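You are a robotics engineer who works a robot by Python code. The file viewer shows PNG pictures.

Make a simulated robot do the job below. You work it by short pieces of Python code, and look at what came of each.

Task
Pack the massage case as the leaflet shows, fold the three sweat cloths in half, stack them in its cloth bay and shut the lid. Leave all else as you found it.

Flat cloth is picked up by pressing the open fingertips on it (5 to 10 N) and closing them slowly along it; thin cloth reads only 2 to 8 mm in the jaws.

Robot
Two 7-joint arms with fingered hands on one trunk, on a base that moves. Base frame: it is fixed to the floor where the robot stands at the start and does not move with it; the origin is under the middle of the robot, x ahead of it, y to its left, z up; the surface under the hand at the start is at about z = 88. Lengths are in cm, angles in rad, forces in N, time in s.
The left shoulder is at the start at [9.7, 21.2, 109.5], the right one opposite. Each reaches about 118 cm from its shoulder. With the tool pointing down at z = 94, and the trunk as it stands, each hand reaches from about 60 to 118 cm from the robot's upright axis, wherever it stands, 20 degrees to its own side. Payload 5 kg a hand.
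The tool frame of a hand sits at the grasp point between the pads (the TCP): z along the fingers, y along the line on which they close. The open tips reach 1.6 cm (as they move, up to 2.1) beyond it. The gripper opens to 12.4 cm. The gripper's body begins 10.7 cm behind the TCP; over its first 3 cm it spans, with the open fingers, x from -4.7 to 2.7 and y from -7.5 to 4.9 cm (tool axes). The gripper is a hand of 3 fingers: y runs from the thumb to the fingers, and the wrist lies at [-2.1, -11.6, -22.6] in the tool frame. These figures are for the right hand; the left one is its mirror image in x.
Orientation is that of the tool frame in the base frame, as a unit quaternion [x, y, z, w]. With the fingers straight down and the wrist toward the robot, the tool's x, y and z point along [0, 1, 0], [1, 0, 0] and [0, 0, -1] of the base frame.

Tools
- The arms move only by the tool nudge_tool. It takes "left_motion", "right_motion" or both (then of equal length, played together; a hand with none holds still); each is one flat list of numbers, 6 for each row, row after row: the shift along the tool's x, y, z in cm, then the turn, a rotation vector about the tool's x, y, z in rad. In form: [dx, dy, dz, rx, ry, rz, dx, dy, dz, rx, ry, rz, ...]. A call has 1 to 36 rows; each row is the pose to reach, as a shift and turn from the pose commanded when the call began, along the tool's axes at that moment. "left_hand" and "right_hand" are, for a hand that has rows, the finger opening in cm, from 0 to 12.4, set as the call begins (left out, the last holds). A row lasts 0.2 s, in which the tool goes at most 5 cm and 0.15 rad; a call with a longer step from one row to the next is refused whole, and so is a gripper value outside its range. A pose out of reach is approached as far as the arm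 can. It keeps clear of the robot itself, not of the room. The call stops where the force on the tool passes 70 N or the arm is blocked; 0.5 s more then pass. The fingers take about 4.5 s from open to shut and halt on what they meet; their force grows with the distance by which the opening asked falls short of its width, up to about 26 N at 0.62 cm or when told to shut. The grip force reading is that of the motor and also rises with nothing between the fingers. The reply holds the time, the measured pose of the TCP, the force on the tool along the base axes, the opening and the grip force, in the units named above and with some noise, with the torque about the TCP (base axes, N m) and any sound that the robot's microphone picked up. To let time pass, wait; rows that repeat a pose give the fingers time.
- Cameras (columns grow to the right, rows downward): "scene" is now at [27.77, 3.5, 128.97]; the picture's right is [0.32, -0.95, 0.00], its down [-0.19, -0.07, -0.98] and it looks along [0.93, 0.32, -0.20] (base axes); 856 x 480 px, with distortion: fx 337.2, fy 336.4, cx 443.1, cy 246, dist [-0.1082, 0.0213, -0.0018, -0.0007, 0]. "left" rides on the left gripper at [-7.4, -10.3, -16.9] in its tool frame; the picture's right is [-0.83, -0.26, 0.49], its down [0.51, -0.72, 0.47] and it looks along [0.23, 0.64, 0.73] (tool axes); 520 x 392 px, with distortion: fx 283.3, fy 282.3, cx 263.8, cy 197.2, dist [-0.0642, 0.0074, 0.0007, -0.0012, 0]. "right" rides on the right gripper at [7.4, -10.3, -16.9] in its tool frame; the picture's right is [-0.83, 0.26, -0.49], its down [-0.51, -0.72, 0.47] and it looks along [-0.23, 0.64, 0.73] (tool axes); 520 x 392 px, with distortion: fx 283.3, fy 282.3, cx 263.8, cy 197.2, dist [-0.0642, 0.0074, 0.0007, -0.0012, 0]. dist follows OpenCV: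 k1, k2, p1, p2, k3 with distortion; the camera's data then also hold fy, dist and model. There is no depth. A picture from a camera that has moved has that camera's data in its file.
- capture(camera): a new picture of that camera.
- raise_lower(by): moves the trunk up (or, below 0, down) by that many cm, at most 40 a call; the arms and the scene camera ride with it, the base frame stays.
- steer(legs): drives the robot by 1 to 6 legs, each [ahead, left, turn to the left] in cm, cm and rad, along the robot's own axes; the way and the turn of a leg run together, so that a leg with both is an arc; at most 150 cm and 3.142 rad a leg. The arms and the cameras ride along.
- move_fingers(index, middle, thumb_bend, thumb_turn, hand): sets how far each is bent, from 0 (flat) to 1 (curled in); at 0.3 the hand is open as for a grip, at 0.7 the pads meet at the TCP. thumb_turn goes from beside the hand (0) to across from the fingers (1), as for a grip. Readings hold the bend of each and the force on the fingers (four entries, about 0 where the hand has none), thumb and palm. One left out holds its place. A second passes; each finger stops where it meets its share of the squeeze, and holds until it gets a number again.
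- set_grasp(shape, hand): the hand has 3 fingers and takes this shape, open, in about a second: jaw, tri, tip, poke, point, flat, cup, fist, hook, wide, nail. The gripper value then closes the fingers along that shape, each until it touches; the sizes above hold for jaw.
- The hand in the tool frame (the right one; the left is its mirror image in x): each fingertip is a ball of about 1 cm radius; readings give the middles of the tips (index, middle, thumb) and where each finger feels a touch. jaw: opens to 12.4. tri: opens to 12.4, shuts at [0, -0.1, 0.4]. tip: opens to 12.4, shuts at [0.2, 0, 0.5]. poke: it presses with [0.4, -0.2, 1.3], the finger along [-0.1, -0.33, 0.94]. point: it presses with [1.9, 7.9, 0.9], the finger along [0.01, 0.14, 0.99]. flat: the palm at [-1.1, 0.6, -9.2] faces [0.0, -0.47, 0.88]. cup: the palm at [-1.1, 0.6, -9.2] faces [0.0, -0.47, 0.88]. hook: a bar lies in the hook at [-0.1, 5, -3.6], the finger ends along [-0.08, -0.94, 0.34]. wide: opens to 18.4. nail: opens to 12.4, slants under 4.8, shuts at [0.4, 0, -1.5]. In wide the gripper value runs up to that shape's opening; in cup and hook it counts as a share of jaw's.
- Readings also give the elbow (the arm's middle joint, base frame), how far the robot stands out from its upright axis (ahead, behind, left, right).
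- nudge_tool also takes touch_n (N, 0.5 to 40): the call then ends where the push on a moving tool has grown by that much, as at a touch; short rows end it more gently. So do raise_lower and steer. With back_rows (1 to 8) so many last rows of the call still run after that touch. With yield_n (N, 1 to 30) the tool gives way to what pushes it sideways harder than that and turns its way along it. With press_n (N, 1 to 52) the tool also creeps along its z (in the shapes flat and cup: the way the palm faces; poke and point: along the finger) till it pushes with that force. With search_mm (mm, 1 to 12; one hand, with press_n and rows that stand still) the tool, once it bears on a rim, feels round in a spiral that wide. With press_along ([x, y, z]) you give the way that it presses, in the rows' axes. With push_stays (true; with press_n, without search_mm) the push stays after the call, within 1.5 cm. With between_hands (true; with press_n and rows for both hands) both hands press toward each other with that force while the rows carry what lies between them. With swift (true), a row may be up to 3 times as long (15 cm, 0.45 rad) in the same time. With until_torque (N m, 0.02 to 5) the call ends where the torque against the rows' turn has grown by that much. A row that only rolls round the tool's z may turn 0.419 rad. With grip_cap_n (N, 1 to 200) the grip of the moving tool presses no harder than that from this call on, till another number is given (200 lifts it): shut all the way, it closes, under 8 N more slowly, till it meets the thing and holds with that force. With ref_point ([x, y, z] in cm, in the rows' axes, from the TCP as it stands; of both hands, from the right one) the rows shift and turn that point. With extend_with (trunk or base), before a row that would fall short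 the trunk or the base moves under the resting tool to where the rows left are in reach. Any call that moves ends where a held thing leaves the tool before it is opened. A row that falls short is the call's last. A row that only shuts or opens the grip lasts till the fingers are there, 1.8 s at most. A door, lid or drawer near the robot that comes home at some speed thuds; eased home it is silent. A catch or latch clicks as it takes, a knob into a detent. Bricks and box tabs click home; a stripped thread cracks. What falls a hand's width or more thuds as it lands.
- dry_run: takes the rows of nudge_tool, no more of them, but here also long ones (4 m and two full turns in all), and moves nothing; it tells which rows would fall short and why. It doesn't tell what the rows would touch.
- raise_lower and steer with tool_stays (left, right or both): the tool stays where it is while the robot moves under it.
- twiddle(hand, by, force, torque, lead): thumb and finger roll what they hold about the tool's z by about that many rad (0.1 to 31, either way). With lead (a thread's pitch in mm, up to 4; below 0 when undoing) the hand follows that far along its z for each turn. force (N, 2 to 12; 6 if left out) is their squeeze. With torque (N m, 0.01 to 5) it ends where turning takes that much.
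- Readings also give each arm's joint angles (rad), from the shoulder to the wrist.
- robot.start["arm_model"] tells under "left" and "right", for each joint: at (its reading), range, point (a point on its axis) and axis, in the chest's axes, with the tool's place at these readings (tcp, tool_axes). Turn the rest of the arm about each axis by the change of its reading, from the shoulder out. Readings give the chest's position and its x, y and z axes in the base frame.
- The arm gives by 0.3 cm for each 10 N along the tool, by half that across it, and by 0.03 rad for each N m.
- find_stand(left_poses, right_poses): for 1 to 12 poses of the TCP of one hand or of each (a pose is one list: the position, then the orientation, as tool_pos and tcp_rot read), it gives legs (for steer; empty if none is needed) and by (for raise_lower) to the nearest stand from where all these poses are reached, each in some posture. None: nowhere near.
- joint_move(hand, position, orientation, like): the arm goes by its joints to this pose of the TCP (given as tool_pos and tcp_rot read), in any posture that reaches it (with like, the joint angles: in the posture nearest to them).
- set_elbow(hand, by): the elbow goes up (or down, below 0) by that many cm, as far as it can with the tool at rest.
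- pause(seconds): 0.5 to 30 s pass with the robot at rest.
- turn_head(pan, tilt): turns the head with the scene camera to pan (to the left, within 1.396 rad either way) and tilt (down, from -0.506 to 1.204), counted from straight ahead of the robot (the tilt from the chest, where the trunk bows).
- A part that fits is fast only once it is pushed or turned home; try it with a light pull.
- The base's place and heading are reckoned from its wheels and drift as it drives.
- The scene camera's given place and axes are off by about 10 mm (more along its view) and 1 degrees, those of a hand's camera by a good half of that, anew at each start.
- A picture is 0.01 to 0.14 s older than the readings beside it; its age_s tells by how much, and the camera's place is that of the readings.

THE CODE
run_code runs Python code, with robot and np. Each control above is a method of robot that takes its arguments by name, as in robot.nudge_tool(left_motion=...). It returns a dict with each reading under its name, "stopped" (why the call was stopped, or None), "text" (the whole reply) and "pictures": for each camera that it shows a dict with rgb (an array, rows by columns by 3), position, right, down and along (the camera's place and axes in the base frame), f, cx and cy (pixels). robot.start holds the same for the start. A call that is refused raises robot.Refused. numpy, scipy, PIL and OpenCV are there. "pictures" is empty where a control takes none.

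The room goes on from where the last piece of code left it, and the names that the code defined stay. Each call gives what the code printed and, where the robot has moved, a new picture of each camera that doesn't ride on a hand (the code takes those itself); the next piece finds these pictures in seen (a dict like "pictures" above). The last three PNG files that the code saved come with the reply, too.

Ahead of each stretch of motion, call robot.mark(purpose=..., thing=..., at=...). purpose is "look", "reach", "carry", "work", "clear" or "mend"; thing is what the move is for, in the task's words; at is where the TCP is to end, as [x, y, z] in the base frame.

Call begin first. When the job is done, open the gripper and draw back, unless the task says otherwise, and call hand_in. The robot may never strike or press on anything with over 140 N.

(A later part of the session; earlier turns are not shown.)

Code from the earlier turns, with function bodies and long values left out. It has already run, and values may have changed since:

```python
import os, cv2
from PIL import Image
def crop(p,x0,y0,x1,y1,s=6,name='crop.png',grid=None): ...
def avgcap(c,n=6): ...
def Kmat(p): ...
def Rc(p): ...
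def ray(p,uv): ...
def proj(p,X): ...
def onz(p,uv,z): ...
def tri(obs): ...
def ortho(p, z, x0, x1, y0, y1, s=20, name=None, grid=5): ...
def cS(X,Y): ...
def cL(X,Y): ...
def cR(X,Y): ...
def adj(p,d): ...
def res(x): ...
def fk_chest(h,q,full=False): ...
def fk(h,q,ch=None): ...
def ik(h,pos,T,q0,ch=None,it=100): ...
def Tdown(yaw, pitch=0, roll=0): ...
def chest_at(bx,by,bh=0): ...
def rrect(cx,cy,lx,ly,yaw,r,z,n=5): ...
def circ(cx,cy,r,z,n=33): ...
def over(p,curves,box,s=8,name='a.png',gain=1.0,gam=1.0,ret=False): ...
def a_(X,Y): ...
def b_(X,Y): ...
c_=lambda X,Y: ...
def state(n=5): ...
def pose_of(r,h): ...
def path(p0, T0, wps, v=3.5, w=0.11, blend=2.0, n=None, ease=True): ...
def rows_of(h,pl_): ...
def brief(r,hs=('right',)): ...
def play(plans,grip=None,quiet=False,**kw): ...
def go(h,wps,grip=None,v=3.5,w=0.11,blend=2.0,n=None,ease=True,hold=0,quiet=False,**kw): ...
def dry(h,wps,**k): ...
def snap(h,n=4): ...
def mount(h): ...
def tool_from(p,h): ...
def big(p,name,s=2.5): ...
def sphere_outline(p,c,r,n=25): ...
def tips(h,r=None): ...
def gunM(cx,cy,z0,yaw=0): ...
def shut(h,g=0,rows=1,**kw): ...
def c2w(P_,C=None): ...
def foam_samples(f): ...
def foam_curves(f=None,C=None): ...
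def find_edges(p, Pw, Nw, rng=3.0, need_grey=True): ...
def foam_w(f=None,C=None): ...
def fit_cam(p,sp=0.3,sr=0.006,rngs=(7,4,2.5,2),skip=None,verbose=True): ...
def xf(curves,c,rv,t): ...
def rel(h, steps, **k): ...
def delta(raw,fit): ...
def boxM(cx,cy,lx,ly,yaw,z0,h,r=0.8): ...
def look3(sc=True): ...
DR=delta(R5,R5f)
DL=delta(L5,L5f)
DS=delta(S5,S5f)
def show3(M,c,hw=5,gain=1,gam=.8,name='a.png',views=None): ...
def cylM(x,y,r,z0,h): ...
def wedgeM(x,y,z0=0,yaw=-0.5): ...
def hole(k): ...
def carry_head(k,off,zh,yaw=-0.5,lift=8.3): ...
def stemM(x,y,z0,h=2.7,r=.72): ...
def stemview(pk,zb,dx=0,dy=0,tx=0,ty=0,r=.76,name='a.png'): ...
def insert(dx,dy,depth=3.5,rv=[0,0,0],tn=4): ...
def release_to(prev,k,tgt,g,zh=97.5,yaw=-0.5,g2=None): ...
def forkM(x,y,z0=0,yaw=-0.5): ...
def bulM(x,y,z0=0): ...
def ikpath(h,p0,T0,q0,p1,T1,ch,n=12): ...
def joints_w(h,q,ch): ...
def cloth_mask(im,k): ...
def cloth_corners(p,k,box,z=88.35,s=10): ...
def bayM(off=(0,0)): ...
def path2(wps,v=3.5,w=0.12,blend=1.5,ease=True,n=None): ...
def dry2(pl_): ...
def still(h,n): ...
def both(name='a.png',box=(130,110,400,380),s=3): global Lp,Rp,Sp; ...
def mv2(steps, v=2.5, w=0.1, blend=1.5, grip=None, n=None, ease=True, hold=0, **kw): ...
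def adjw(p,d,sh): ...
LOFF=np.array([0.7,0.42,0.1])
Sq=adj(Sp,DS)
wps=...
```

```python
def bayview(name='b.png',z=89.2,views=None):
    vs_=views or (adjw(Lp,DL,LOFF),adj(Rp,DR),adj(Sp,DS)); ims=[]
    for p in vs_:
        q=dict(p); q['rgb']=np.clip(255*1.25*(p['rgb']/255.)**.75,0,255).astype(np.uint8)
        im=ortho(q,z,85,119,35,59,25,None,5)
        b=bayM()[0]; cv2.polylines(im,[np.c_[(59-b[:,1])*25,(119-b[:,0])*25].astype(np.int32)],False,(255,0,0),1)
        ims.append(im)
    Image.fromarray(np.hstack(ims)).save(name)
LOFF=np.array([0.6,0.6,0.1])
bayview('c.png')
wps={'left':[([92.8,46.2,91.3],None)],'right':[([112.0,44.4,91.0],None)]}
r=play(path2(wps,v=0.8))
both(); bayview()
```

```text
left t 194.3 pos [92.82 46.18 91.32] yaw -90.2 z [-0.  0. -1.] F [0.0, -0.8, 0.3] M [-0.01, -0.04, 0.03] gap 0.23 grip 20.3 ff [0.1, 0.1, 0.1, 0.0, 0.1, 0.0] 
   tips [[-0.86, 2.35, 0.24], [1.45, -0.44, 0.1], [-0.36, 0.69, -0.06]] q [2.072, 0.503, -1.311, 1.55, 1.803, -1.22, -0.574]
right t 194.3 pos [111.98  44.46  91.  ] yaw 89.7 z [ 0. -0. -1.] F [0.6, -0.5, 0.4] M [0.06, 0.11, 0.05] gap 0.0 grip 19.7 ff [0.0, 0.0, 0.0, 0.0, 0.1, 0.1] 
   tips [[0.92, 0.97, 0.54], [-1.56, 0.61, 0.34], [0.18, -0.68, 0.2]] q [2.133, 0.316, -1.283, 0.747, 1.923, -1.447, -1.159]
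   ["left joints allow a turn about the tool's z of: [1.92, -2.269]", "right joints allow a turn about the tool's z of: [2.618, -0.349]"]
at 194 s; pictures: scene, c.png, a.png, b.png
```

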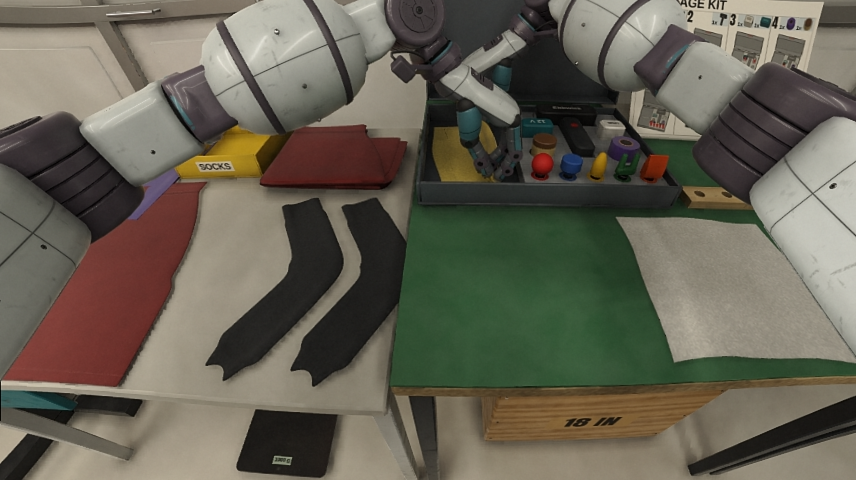

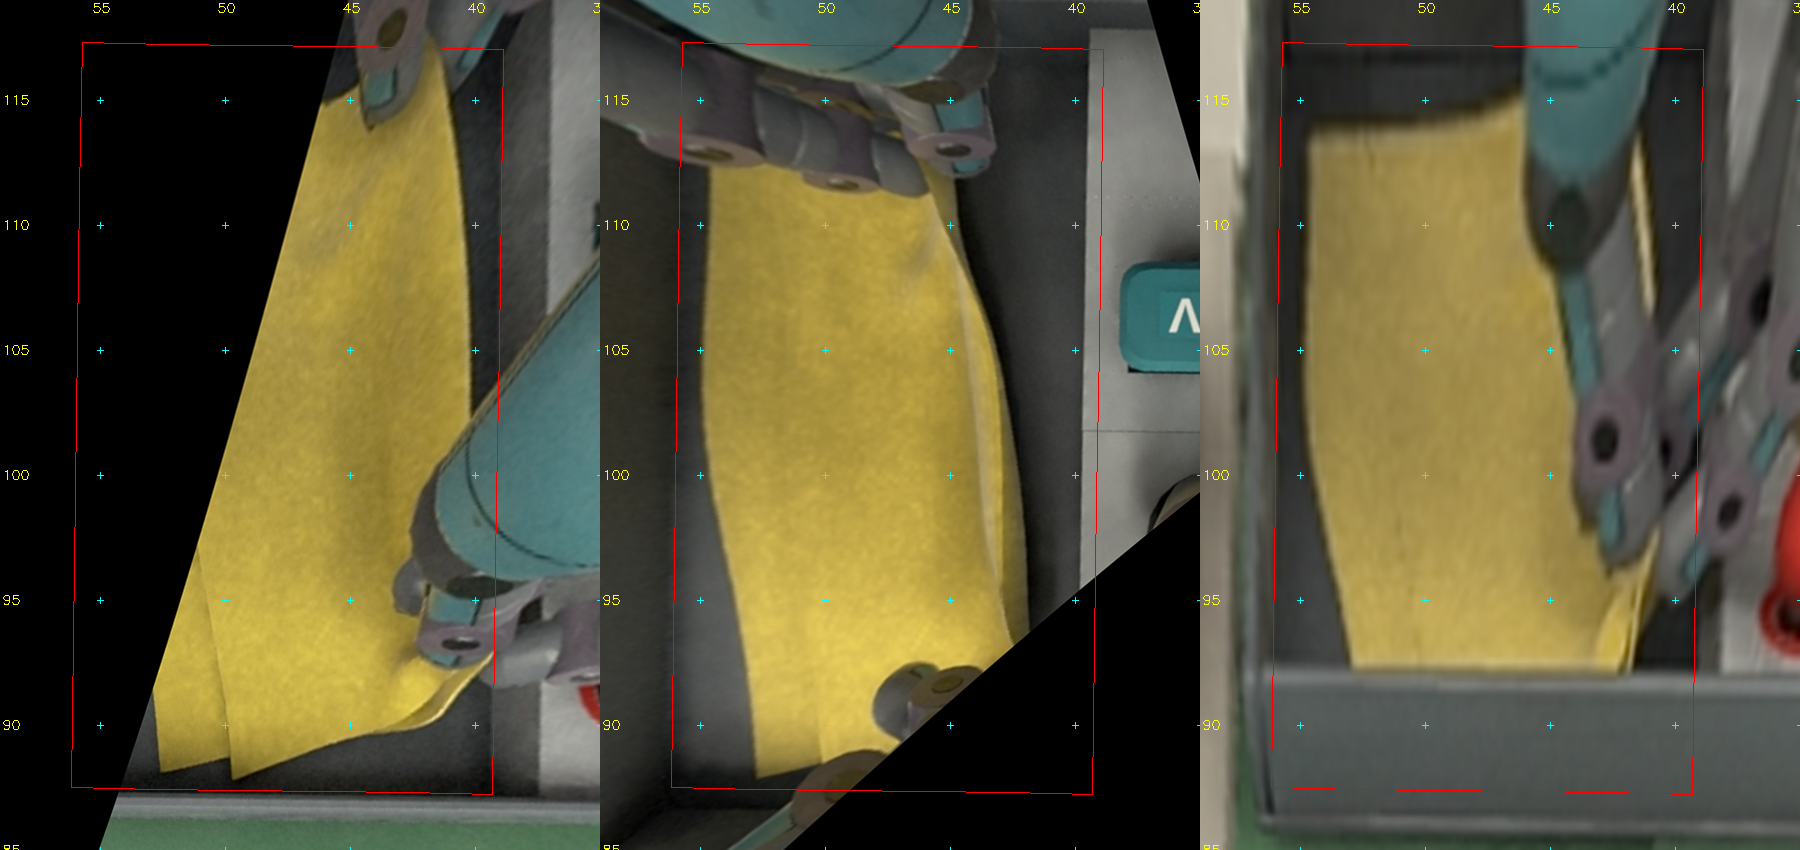

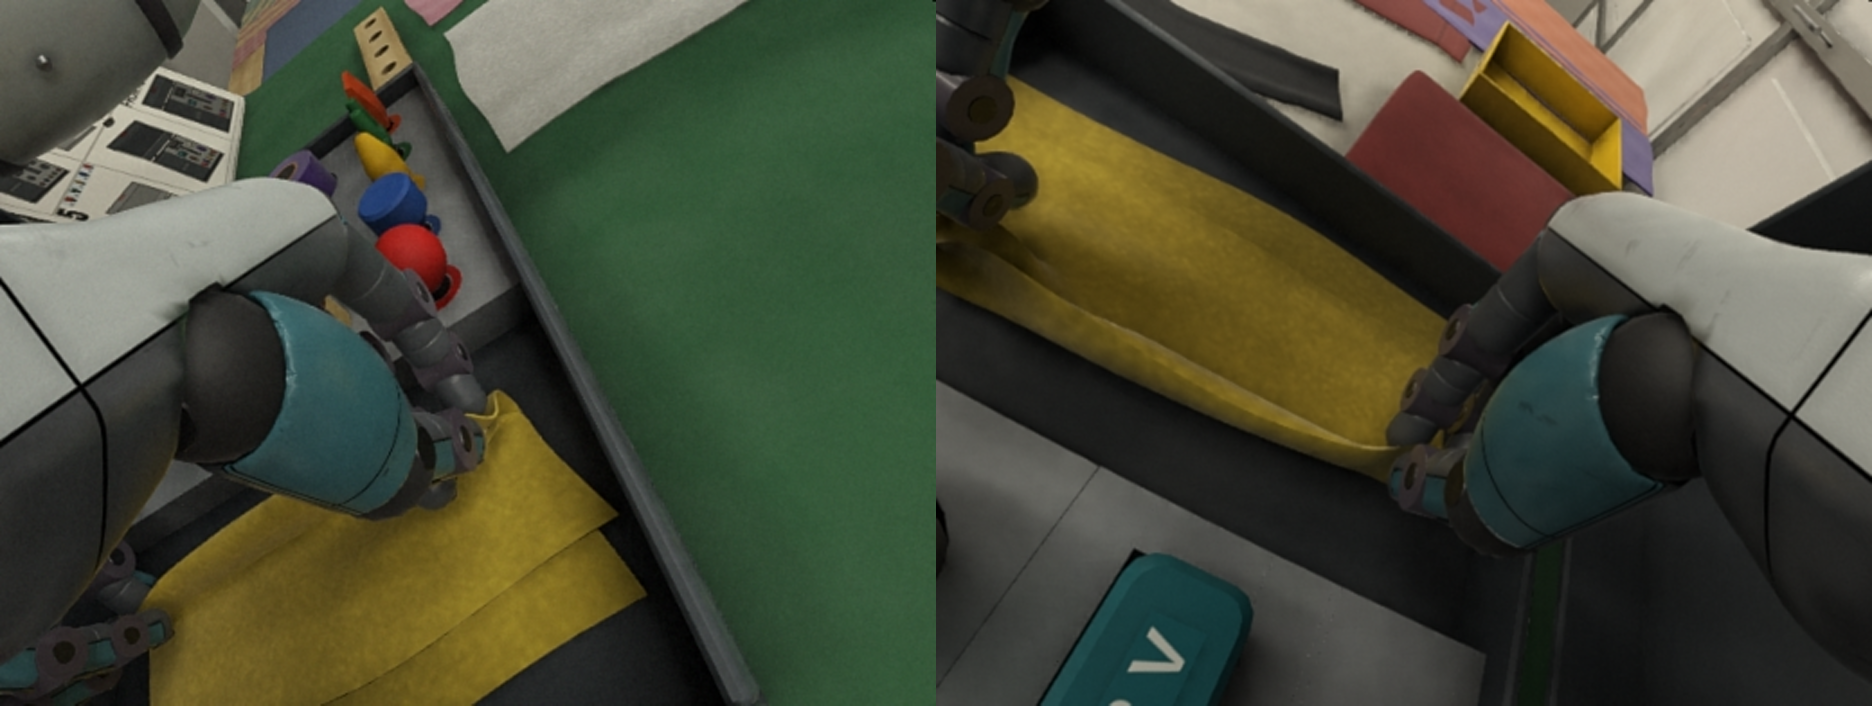

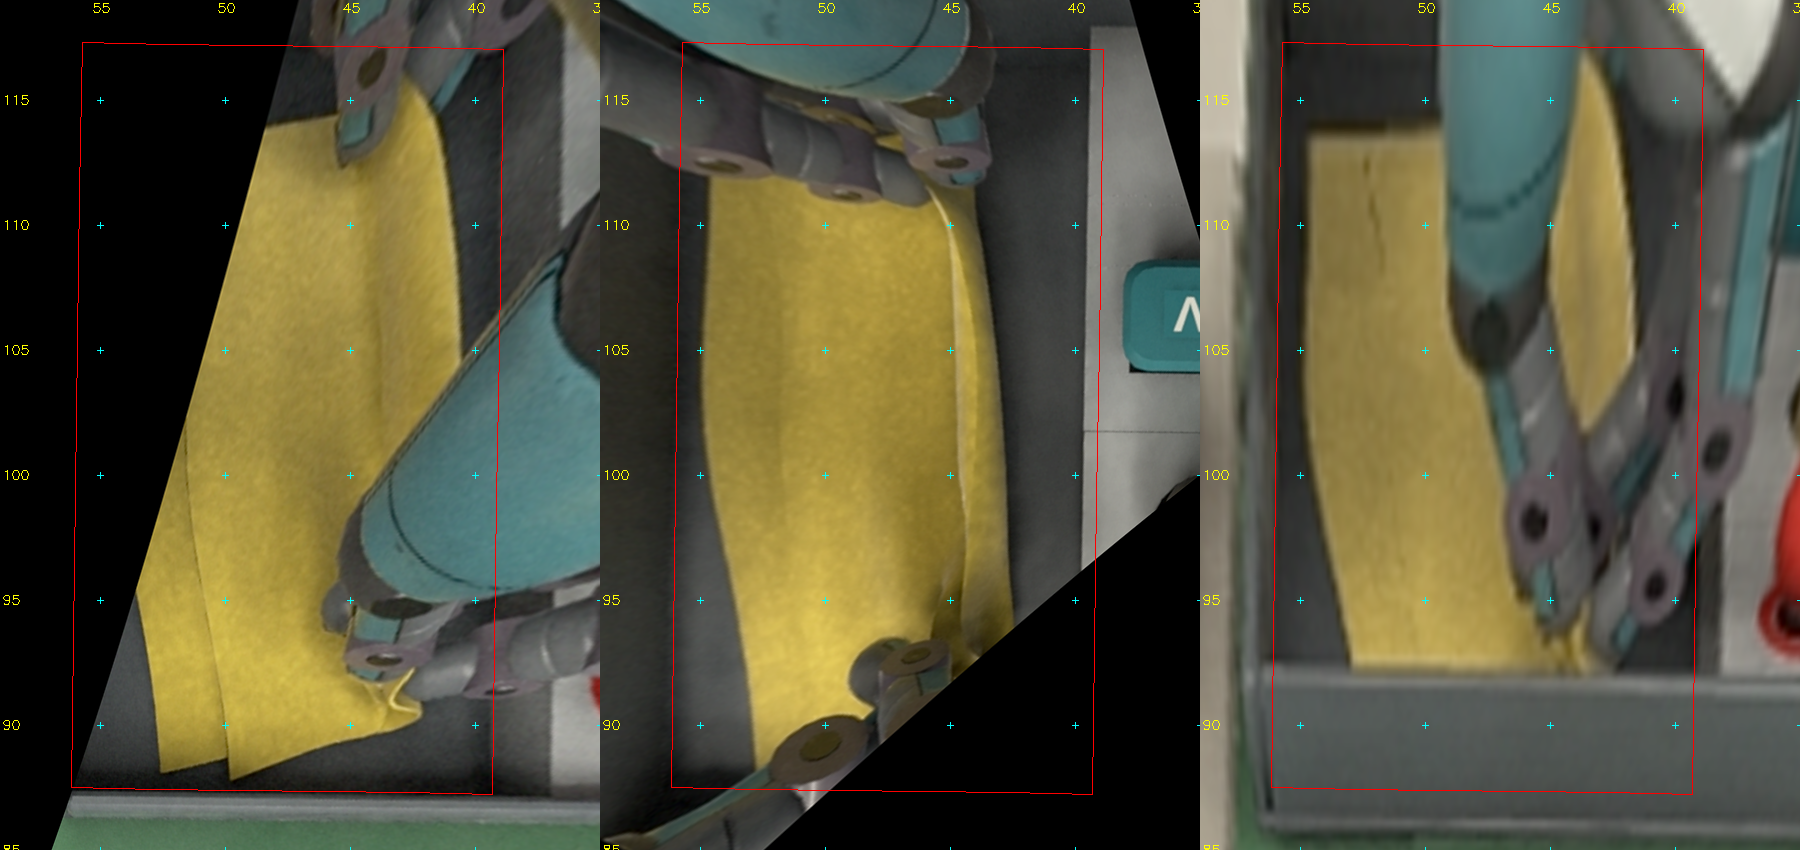

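```python
robot.mark(purpose='mend',thing='yellow cloth',at=[112,53.3,100])
wps={'left':[([92.9,46.8,95.5],None),([93.0,50.3,98.7],None),([93.0,53.8,99.8],None)],'right':[([112.0,46.2,95.5],None),([112.0,49.8,98.8],None),([112.0,53.0,100.0],None)]}
r=play(path2(wps,v=1.5,blend=1.2))
both(); crop(Sp,380,60,560,220,7,'b.png',10)
```

```text
left t 196.8 pos [92.89 53.79 99.87] yaw -90.2 z [-0. -0. -1.] F [-0.5, -0.4, -0.5] M [0.02, -0.06, 0.03] gap 0.23 grip 19.8 ff [0.0, 0.0, 0.0, 0.0, 0.0, 0.0] 
   tips [[-0.86, 2.35, 0.24], [1.45, -0.44, 0.1], [-0.36, 0.69, -0.06]] q [2.15, 0.606, -1.243, 1.555, 1.908, -1.346, -0.614]
right t 196.8 pos [111.97  52.99 100.01] yaw 89.7 z [ 0.  0. -1.] F [0.2, -0.4, -0.6] M [0.1, 0.05, 0.01] gap 0.0 grip 20.4 ff [0.1, 0.0, 0.0, 0.0, 0.0, 0.0] 
   tips [[0.92, 0.97, 0.54], [-1.56, 0.61, 0.34], [0.18, -0.68, 0.2]] q [2.246, 0.166, -1.272, 0.628, 1.927, -1.494, -1.08]
   ["left joints allow a turn about the tool's z of: [1.92, -2.269]", "right joints allow a turn about the tool's z of: [2.094, -0.175]"]
at 198 s; pictures: scene, a.png, b.png
```

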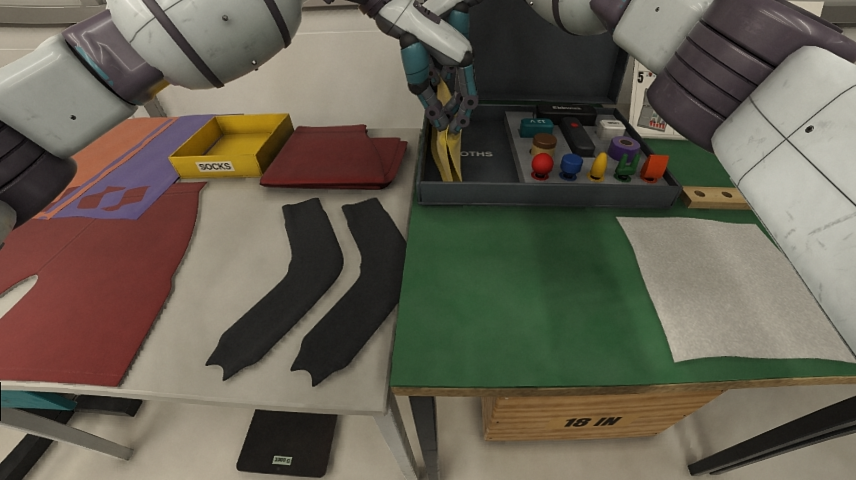

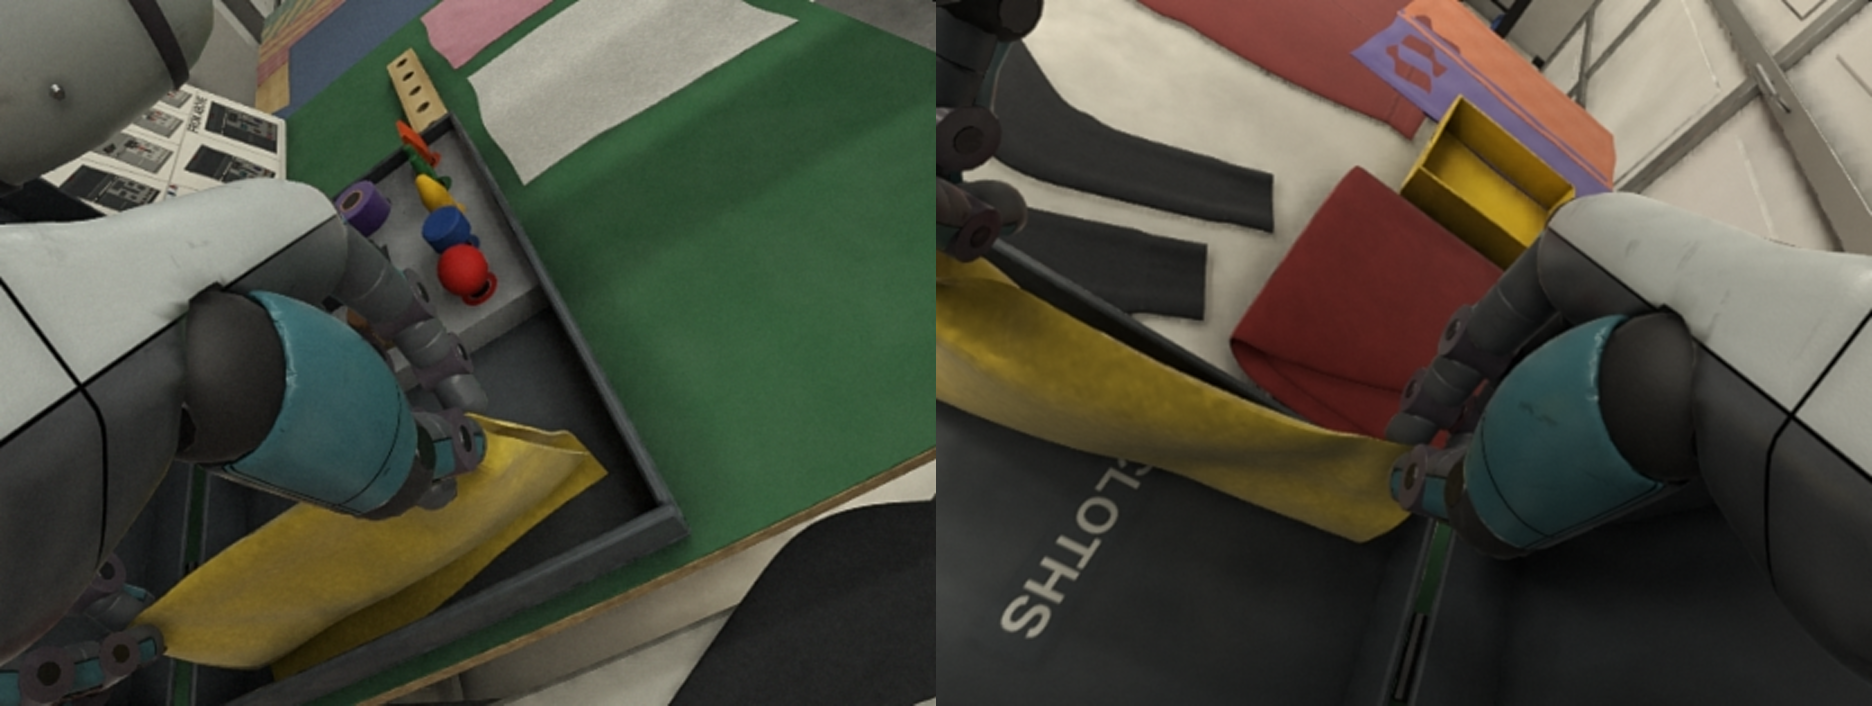

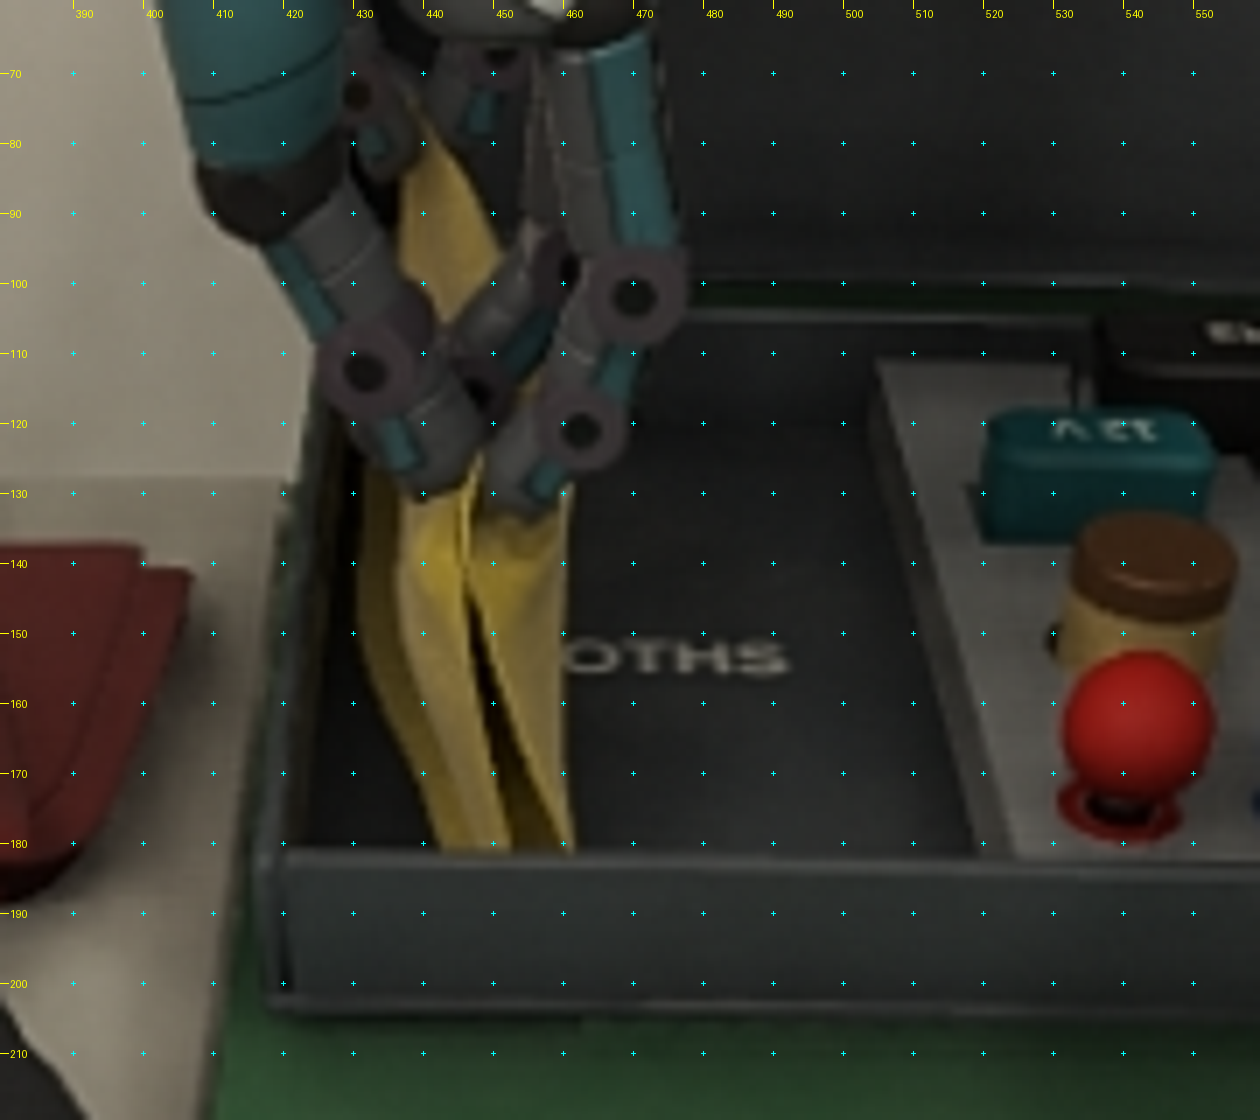

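```python
Lq=adjw(Lp,DL,LOFF); Sq=adj(Sp,DS)
crop(Lp,70,220,350,392,6,'a.png',10)
for z in (89.1,89.6,90.1,90.6,91.5): print(z,'topNear',onz(Lq,(326.5,252.5),z),'botNear',onz(Lq,(337,262),z),'topMid',onz(Lq,(230,325),z),'topFar',onz(Lq,(150,370),z),'| scene near',onz(Sq,(452,181),z),'mid',onz(Sq,(436.5,150),z))
```

```text
89.1 topNear [89.3 50.7 89.1] botNear [88.76 52.13 89.1 ] topMid [102.28  52.96  89.1 ] topFar [114.5   53.66  89.1 ] | scene near [92.48 50.96 89.1 ] mid [103.36  53.85  89.1 ]
89.6 topNear [89.22 50.93 89.6 ] botNear [88.69 52.34 89.6 ] topMid [101.97  53.15  89.6 ] topFar [113.96  53.84  89.6 ] | scene near [91.75 50.98 89.6 ] mid [102.47  53.83  89.6 ]
90.1 topNear [89.14 51.17 90.1 ] botNear [88.63 52.56 90.1 ] topMid [101.65  53.35  90.1 ] topFar [113.42  54.02  90.1 ] | scene near [91.02 51.   90.1 ] mid [101.58  53.81  90.1 ]
90.6 topNear [89.07 51.41 90.6 ] botNear [88.56 52.77 90.6 ] topMid [101.33  53.55  90.6 ] topFar [112.87  54.21  90.6 ] | scene near [90.29 51.02 90.6 ] mid [100.69  53.78  90.6 ]
91.5 topNear [88.93 51.84 91.5 ] botNear [88.44 53.15 91.5 ] topMid [100.76  53.9   91.5 ] topFar [111.9   54.54  91.5 ] | scene near [88.98 51.06 91.5 ] mid [99.09 53.74 91.5 ]
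at 198 s; pictures: a.png
```

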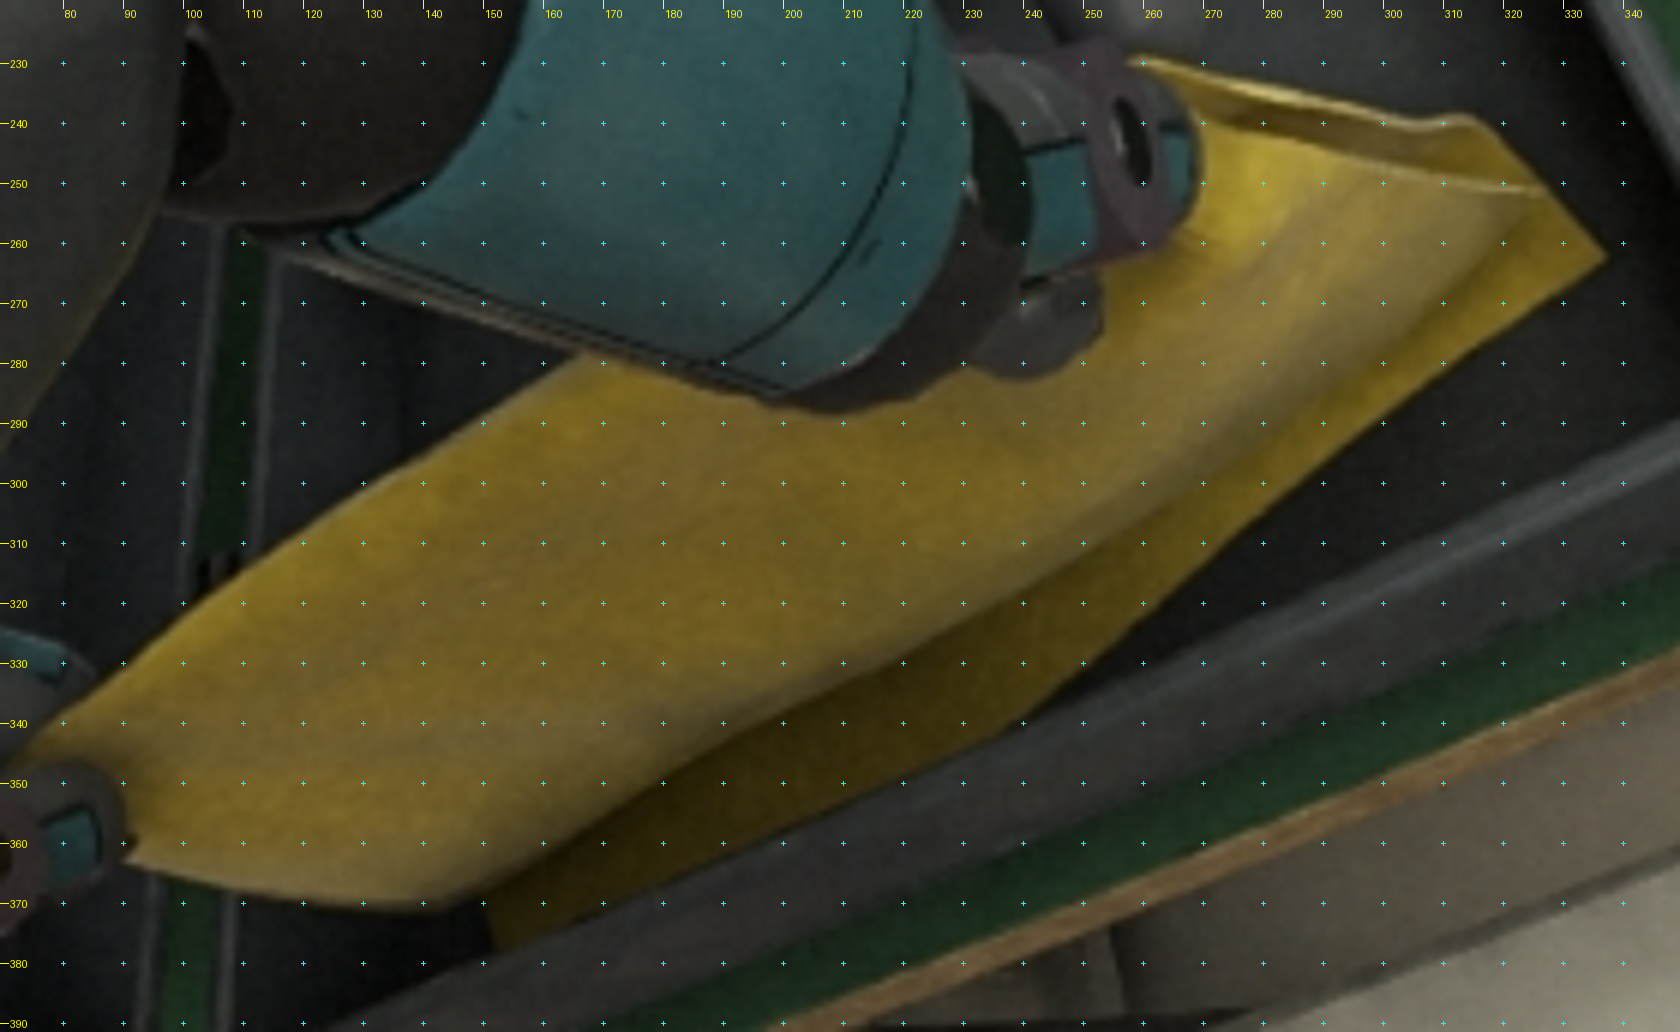

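```python
def arc_rows(y0,z0,y1,z1,n):
    # from above the hem (y0,z0) over to (y1,z1), on a quarter ellipse
    th=np.linspace(0,np.pi/2,n+1)[1:]
    return [(y0+(y1-y0)*np.sin(t),z1+(z0-z1)*np.cos(t)) for t in th]
TL,TR=Tdown(-90),Tdown(90)
L=[(54.5,99.9),(55.3,99.7),(55.3,99.2),(54.9,98.9)]+arc_rows(54.9,98.9,46.6,93.0,7)
Rr=[(53.6,100.0),(54.3,99.8),(54.3,99.2),(54.0,98.8)]+arc_rows(54.0,98.8,46.7,92.6,7)
r=play({'left':[(np.array([93.0,y,z]),TL) for y,z in L],'right':[(np.array([112.0,y,z]),TR) for y,z in Rr]})
both(); bayview()
```

```text
left t 200.4 pos [93.17 46.68 92.85] yaw -89.9 z [ 0.    0.01 -1.  ] F [0.0, -0.2, -0.5] M [-0.02, 0.0, 0.02] gap 0.23 grip 19.8 ff [0.1, 0.0, 0.1, 0.1, 0.1, 0.1] 
   tips [[-0.86, 2.35, 0.24], [1.45, -0.44, 0.1], [-0.36, 0.69, -0.06]] q [2.094, 0.506, -1.309, 1.543, 1.812, -1.236, -0.569]
right t 200.4 pos [112.11  46.61  92.53] yaw 90.2 z [ 0.  0. -1.] F [0.5, -0.6, -0.3] M [0.13, 0.1, 0.03] gap 0.0 grip 20.1 ff [0.0, 0.0, 0.1, 0.0, 0.0, 0.0] 
   tips [[0.92, 0.97, 0.54], [-1.56, 0.61, 0.34], [0.18, -0.68, 0.2]] q [2.149, 0.279, -1.265, 0.721, 1.911, -1.461, -1.147]
   ["left joints allow a turn about the tool's z of: [1.745, -2.269]", "right joints allow a turn about the tool's z of: [1.92, -0.175]"]
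at 201 s; pictures: scene, a.png, b.png
```

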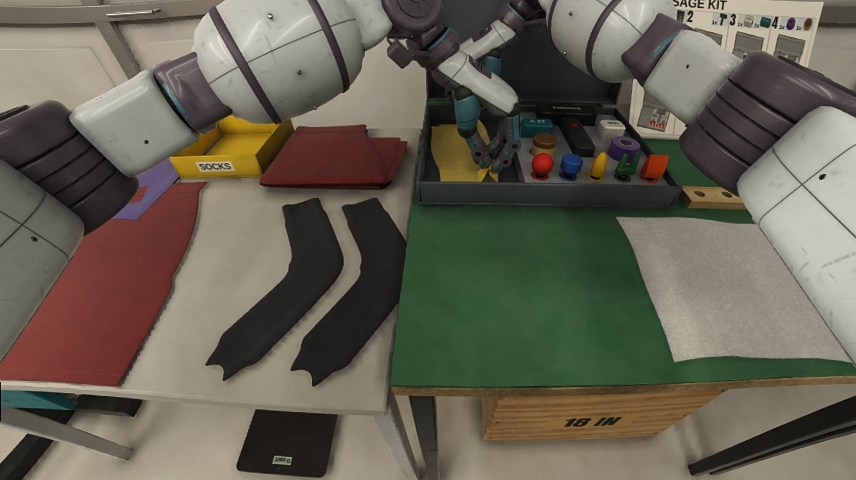

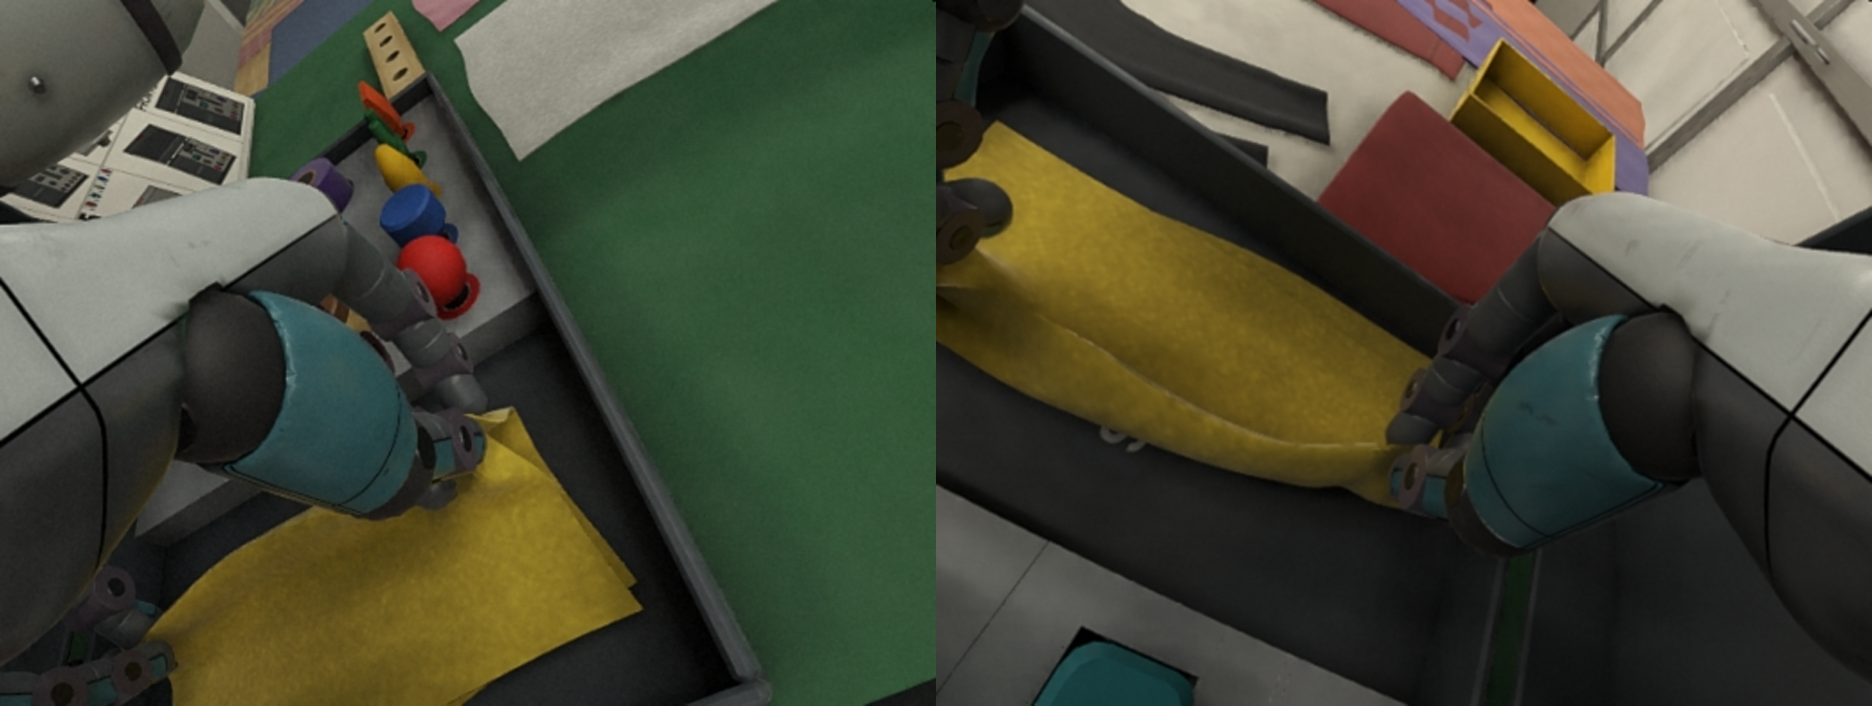

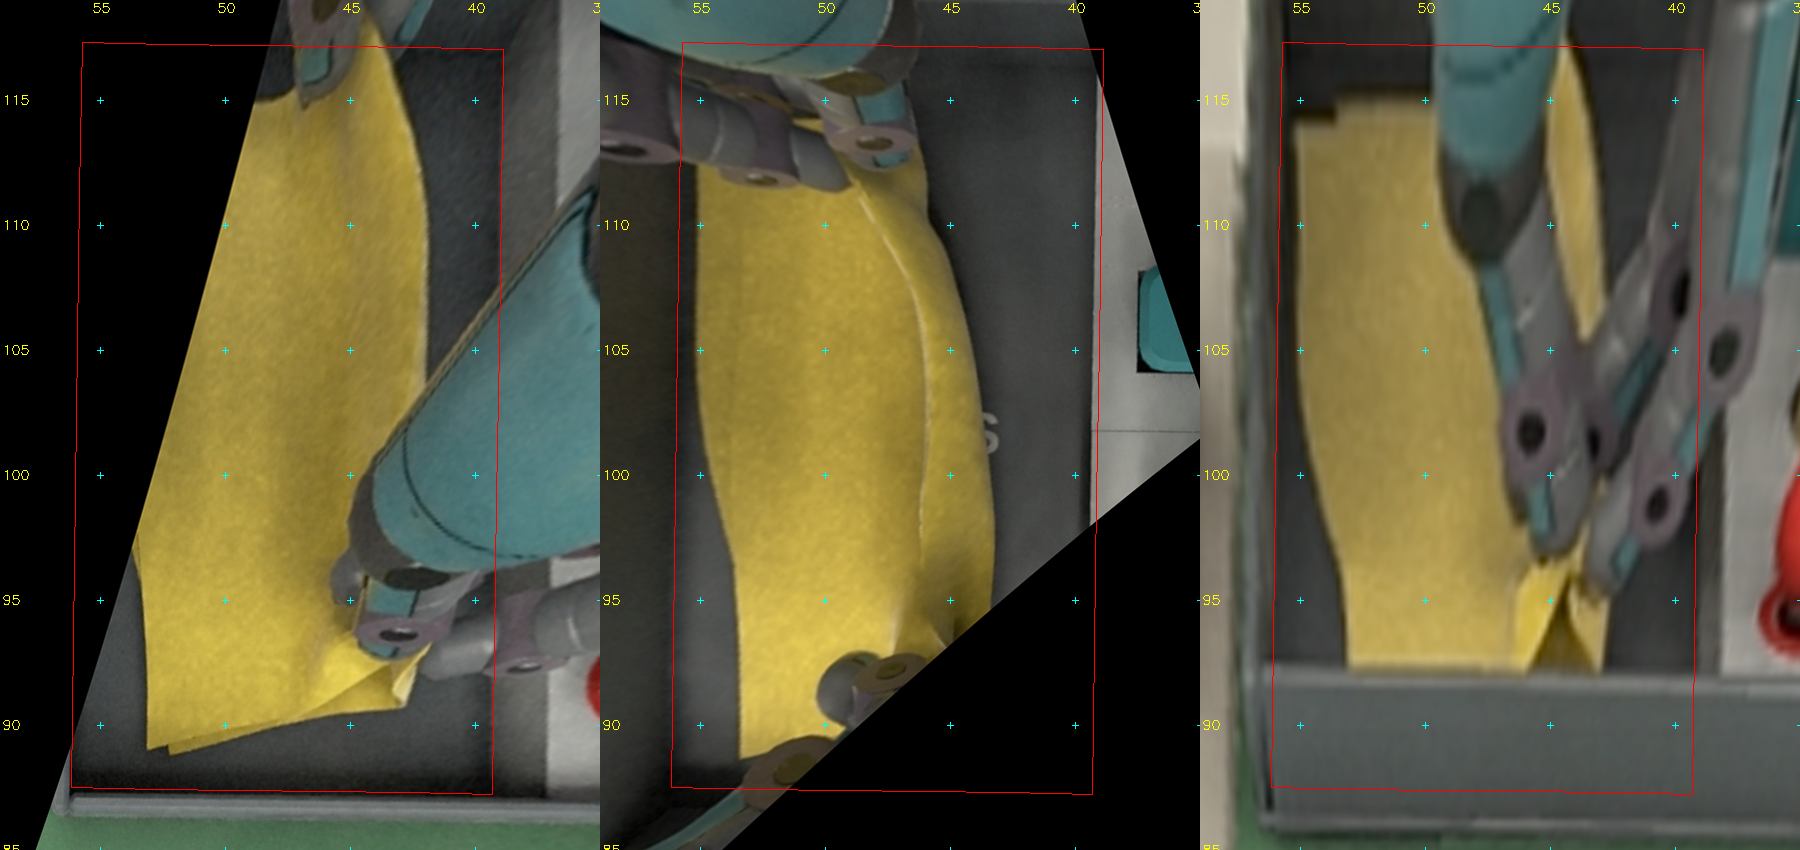

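```python
robot.mark(purpose='carry',thing='yellow cloth',at=[112,44.6,91])
wps={'left':[([93.0,44.9,91.1],TL)],'right':[([112.1,44.6,91.0],TR)]}
r=play(path2(wps,v=0.9),quiet=True)
robot.mark(purpose='clear',thing='yellow cloth',at=[112,44,97])
r=play({h:still(h,4) for h in ('left','right')},grip=2.4)
both(); bayview()
```

```text
left t 203.7 pos [92.93 44.91 91.2 ] yaw -89.8 z [ 0. -0. -1.] F [-0.2, -0.3, -0.1] M [0.02, 0.0, 0.02] gap 2.19 grip 0.1 ff [0.0, 0.0, 0.1, 0.0, 0.0, 0.0] 
   tips [[-0.9, 2.06, 0.47], [1.65, 2.18, 0.56], [0.0, -2.36, 0.37]] q [2.073, 0.483, -1.314, 1.543, 1.787, -1.208, -0.559]
right t 203.7 pos [112.05  44.71  91.08] yaw 90.2 z [ 0.  0. -1.] F [0.2, -0.3, -0.4] M [0.08, 0.04, 0.01] gap 2.23 grip 0.1 ff [0.0, 0.0, 0.0, 0.1, 0.0, 0.0] 
   tips [[0.76, 2.12, 0.53], [-1.66, 2.18, 0.52], [-0.01, -2.37, 0.47]] q [2.128, 0.305, -1.258, 0.735, 1.902, -1.461, -1.168]
   ["left joints allow a turn about the tool's z of: [1.745, -2.269]", "right joints allow a turn about the tool's z of: [2.094, -0.175]"]
at 204 s; pictures: scene, a.png, b.png
```

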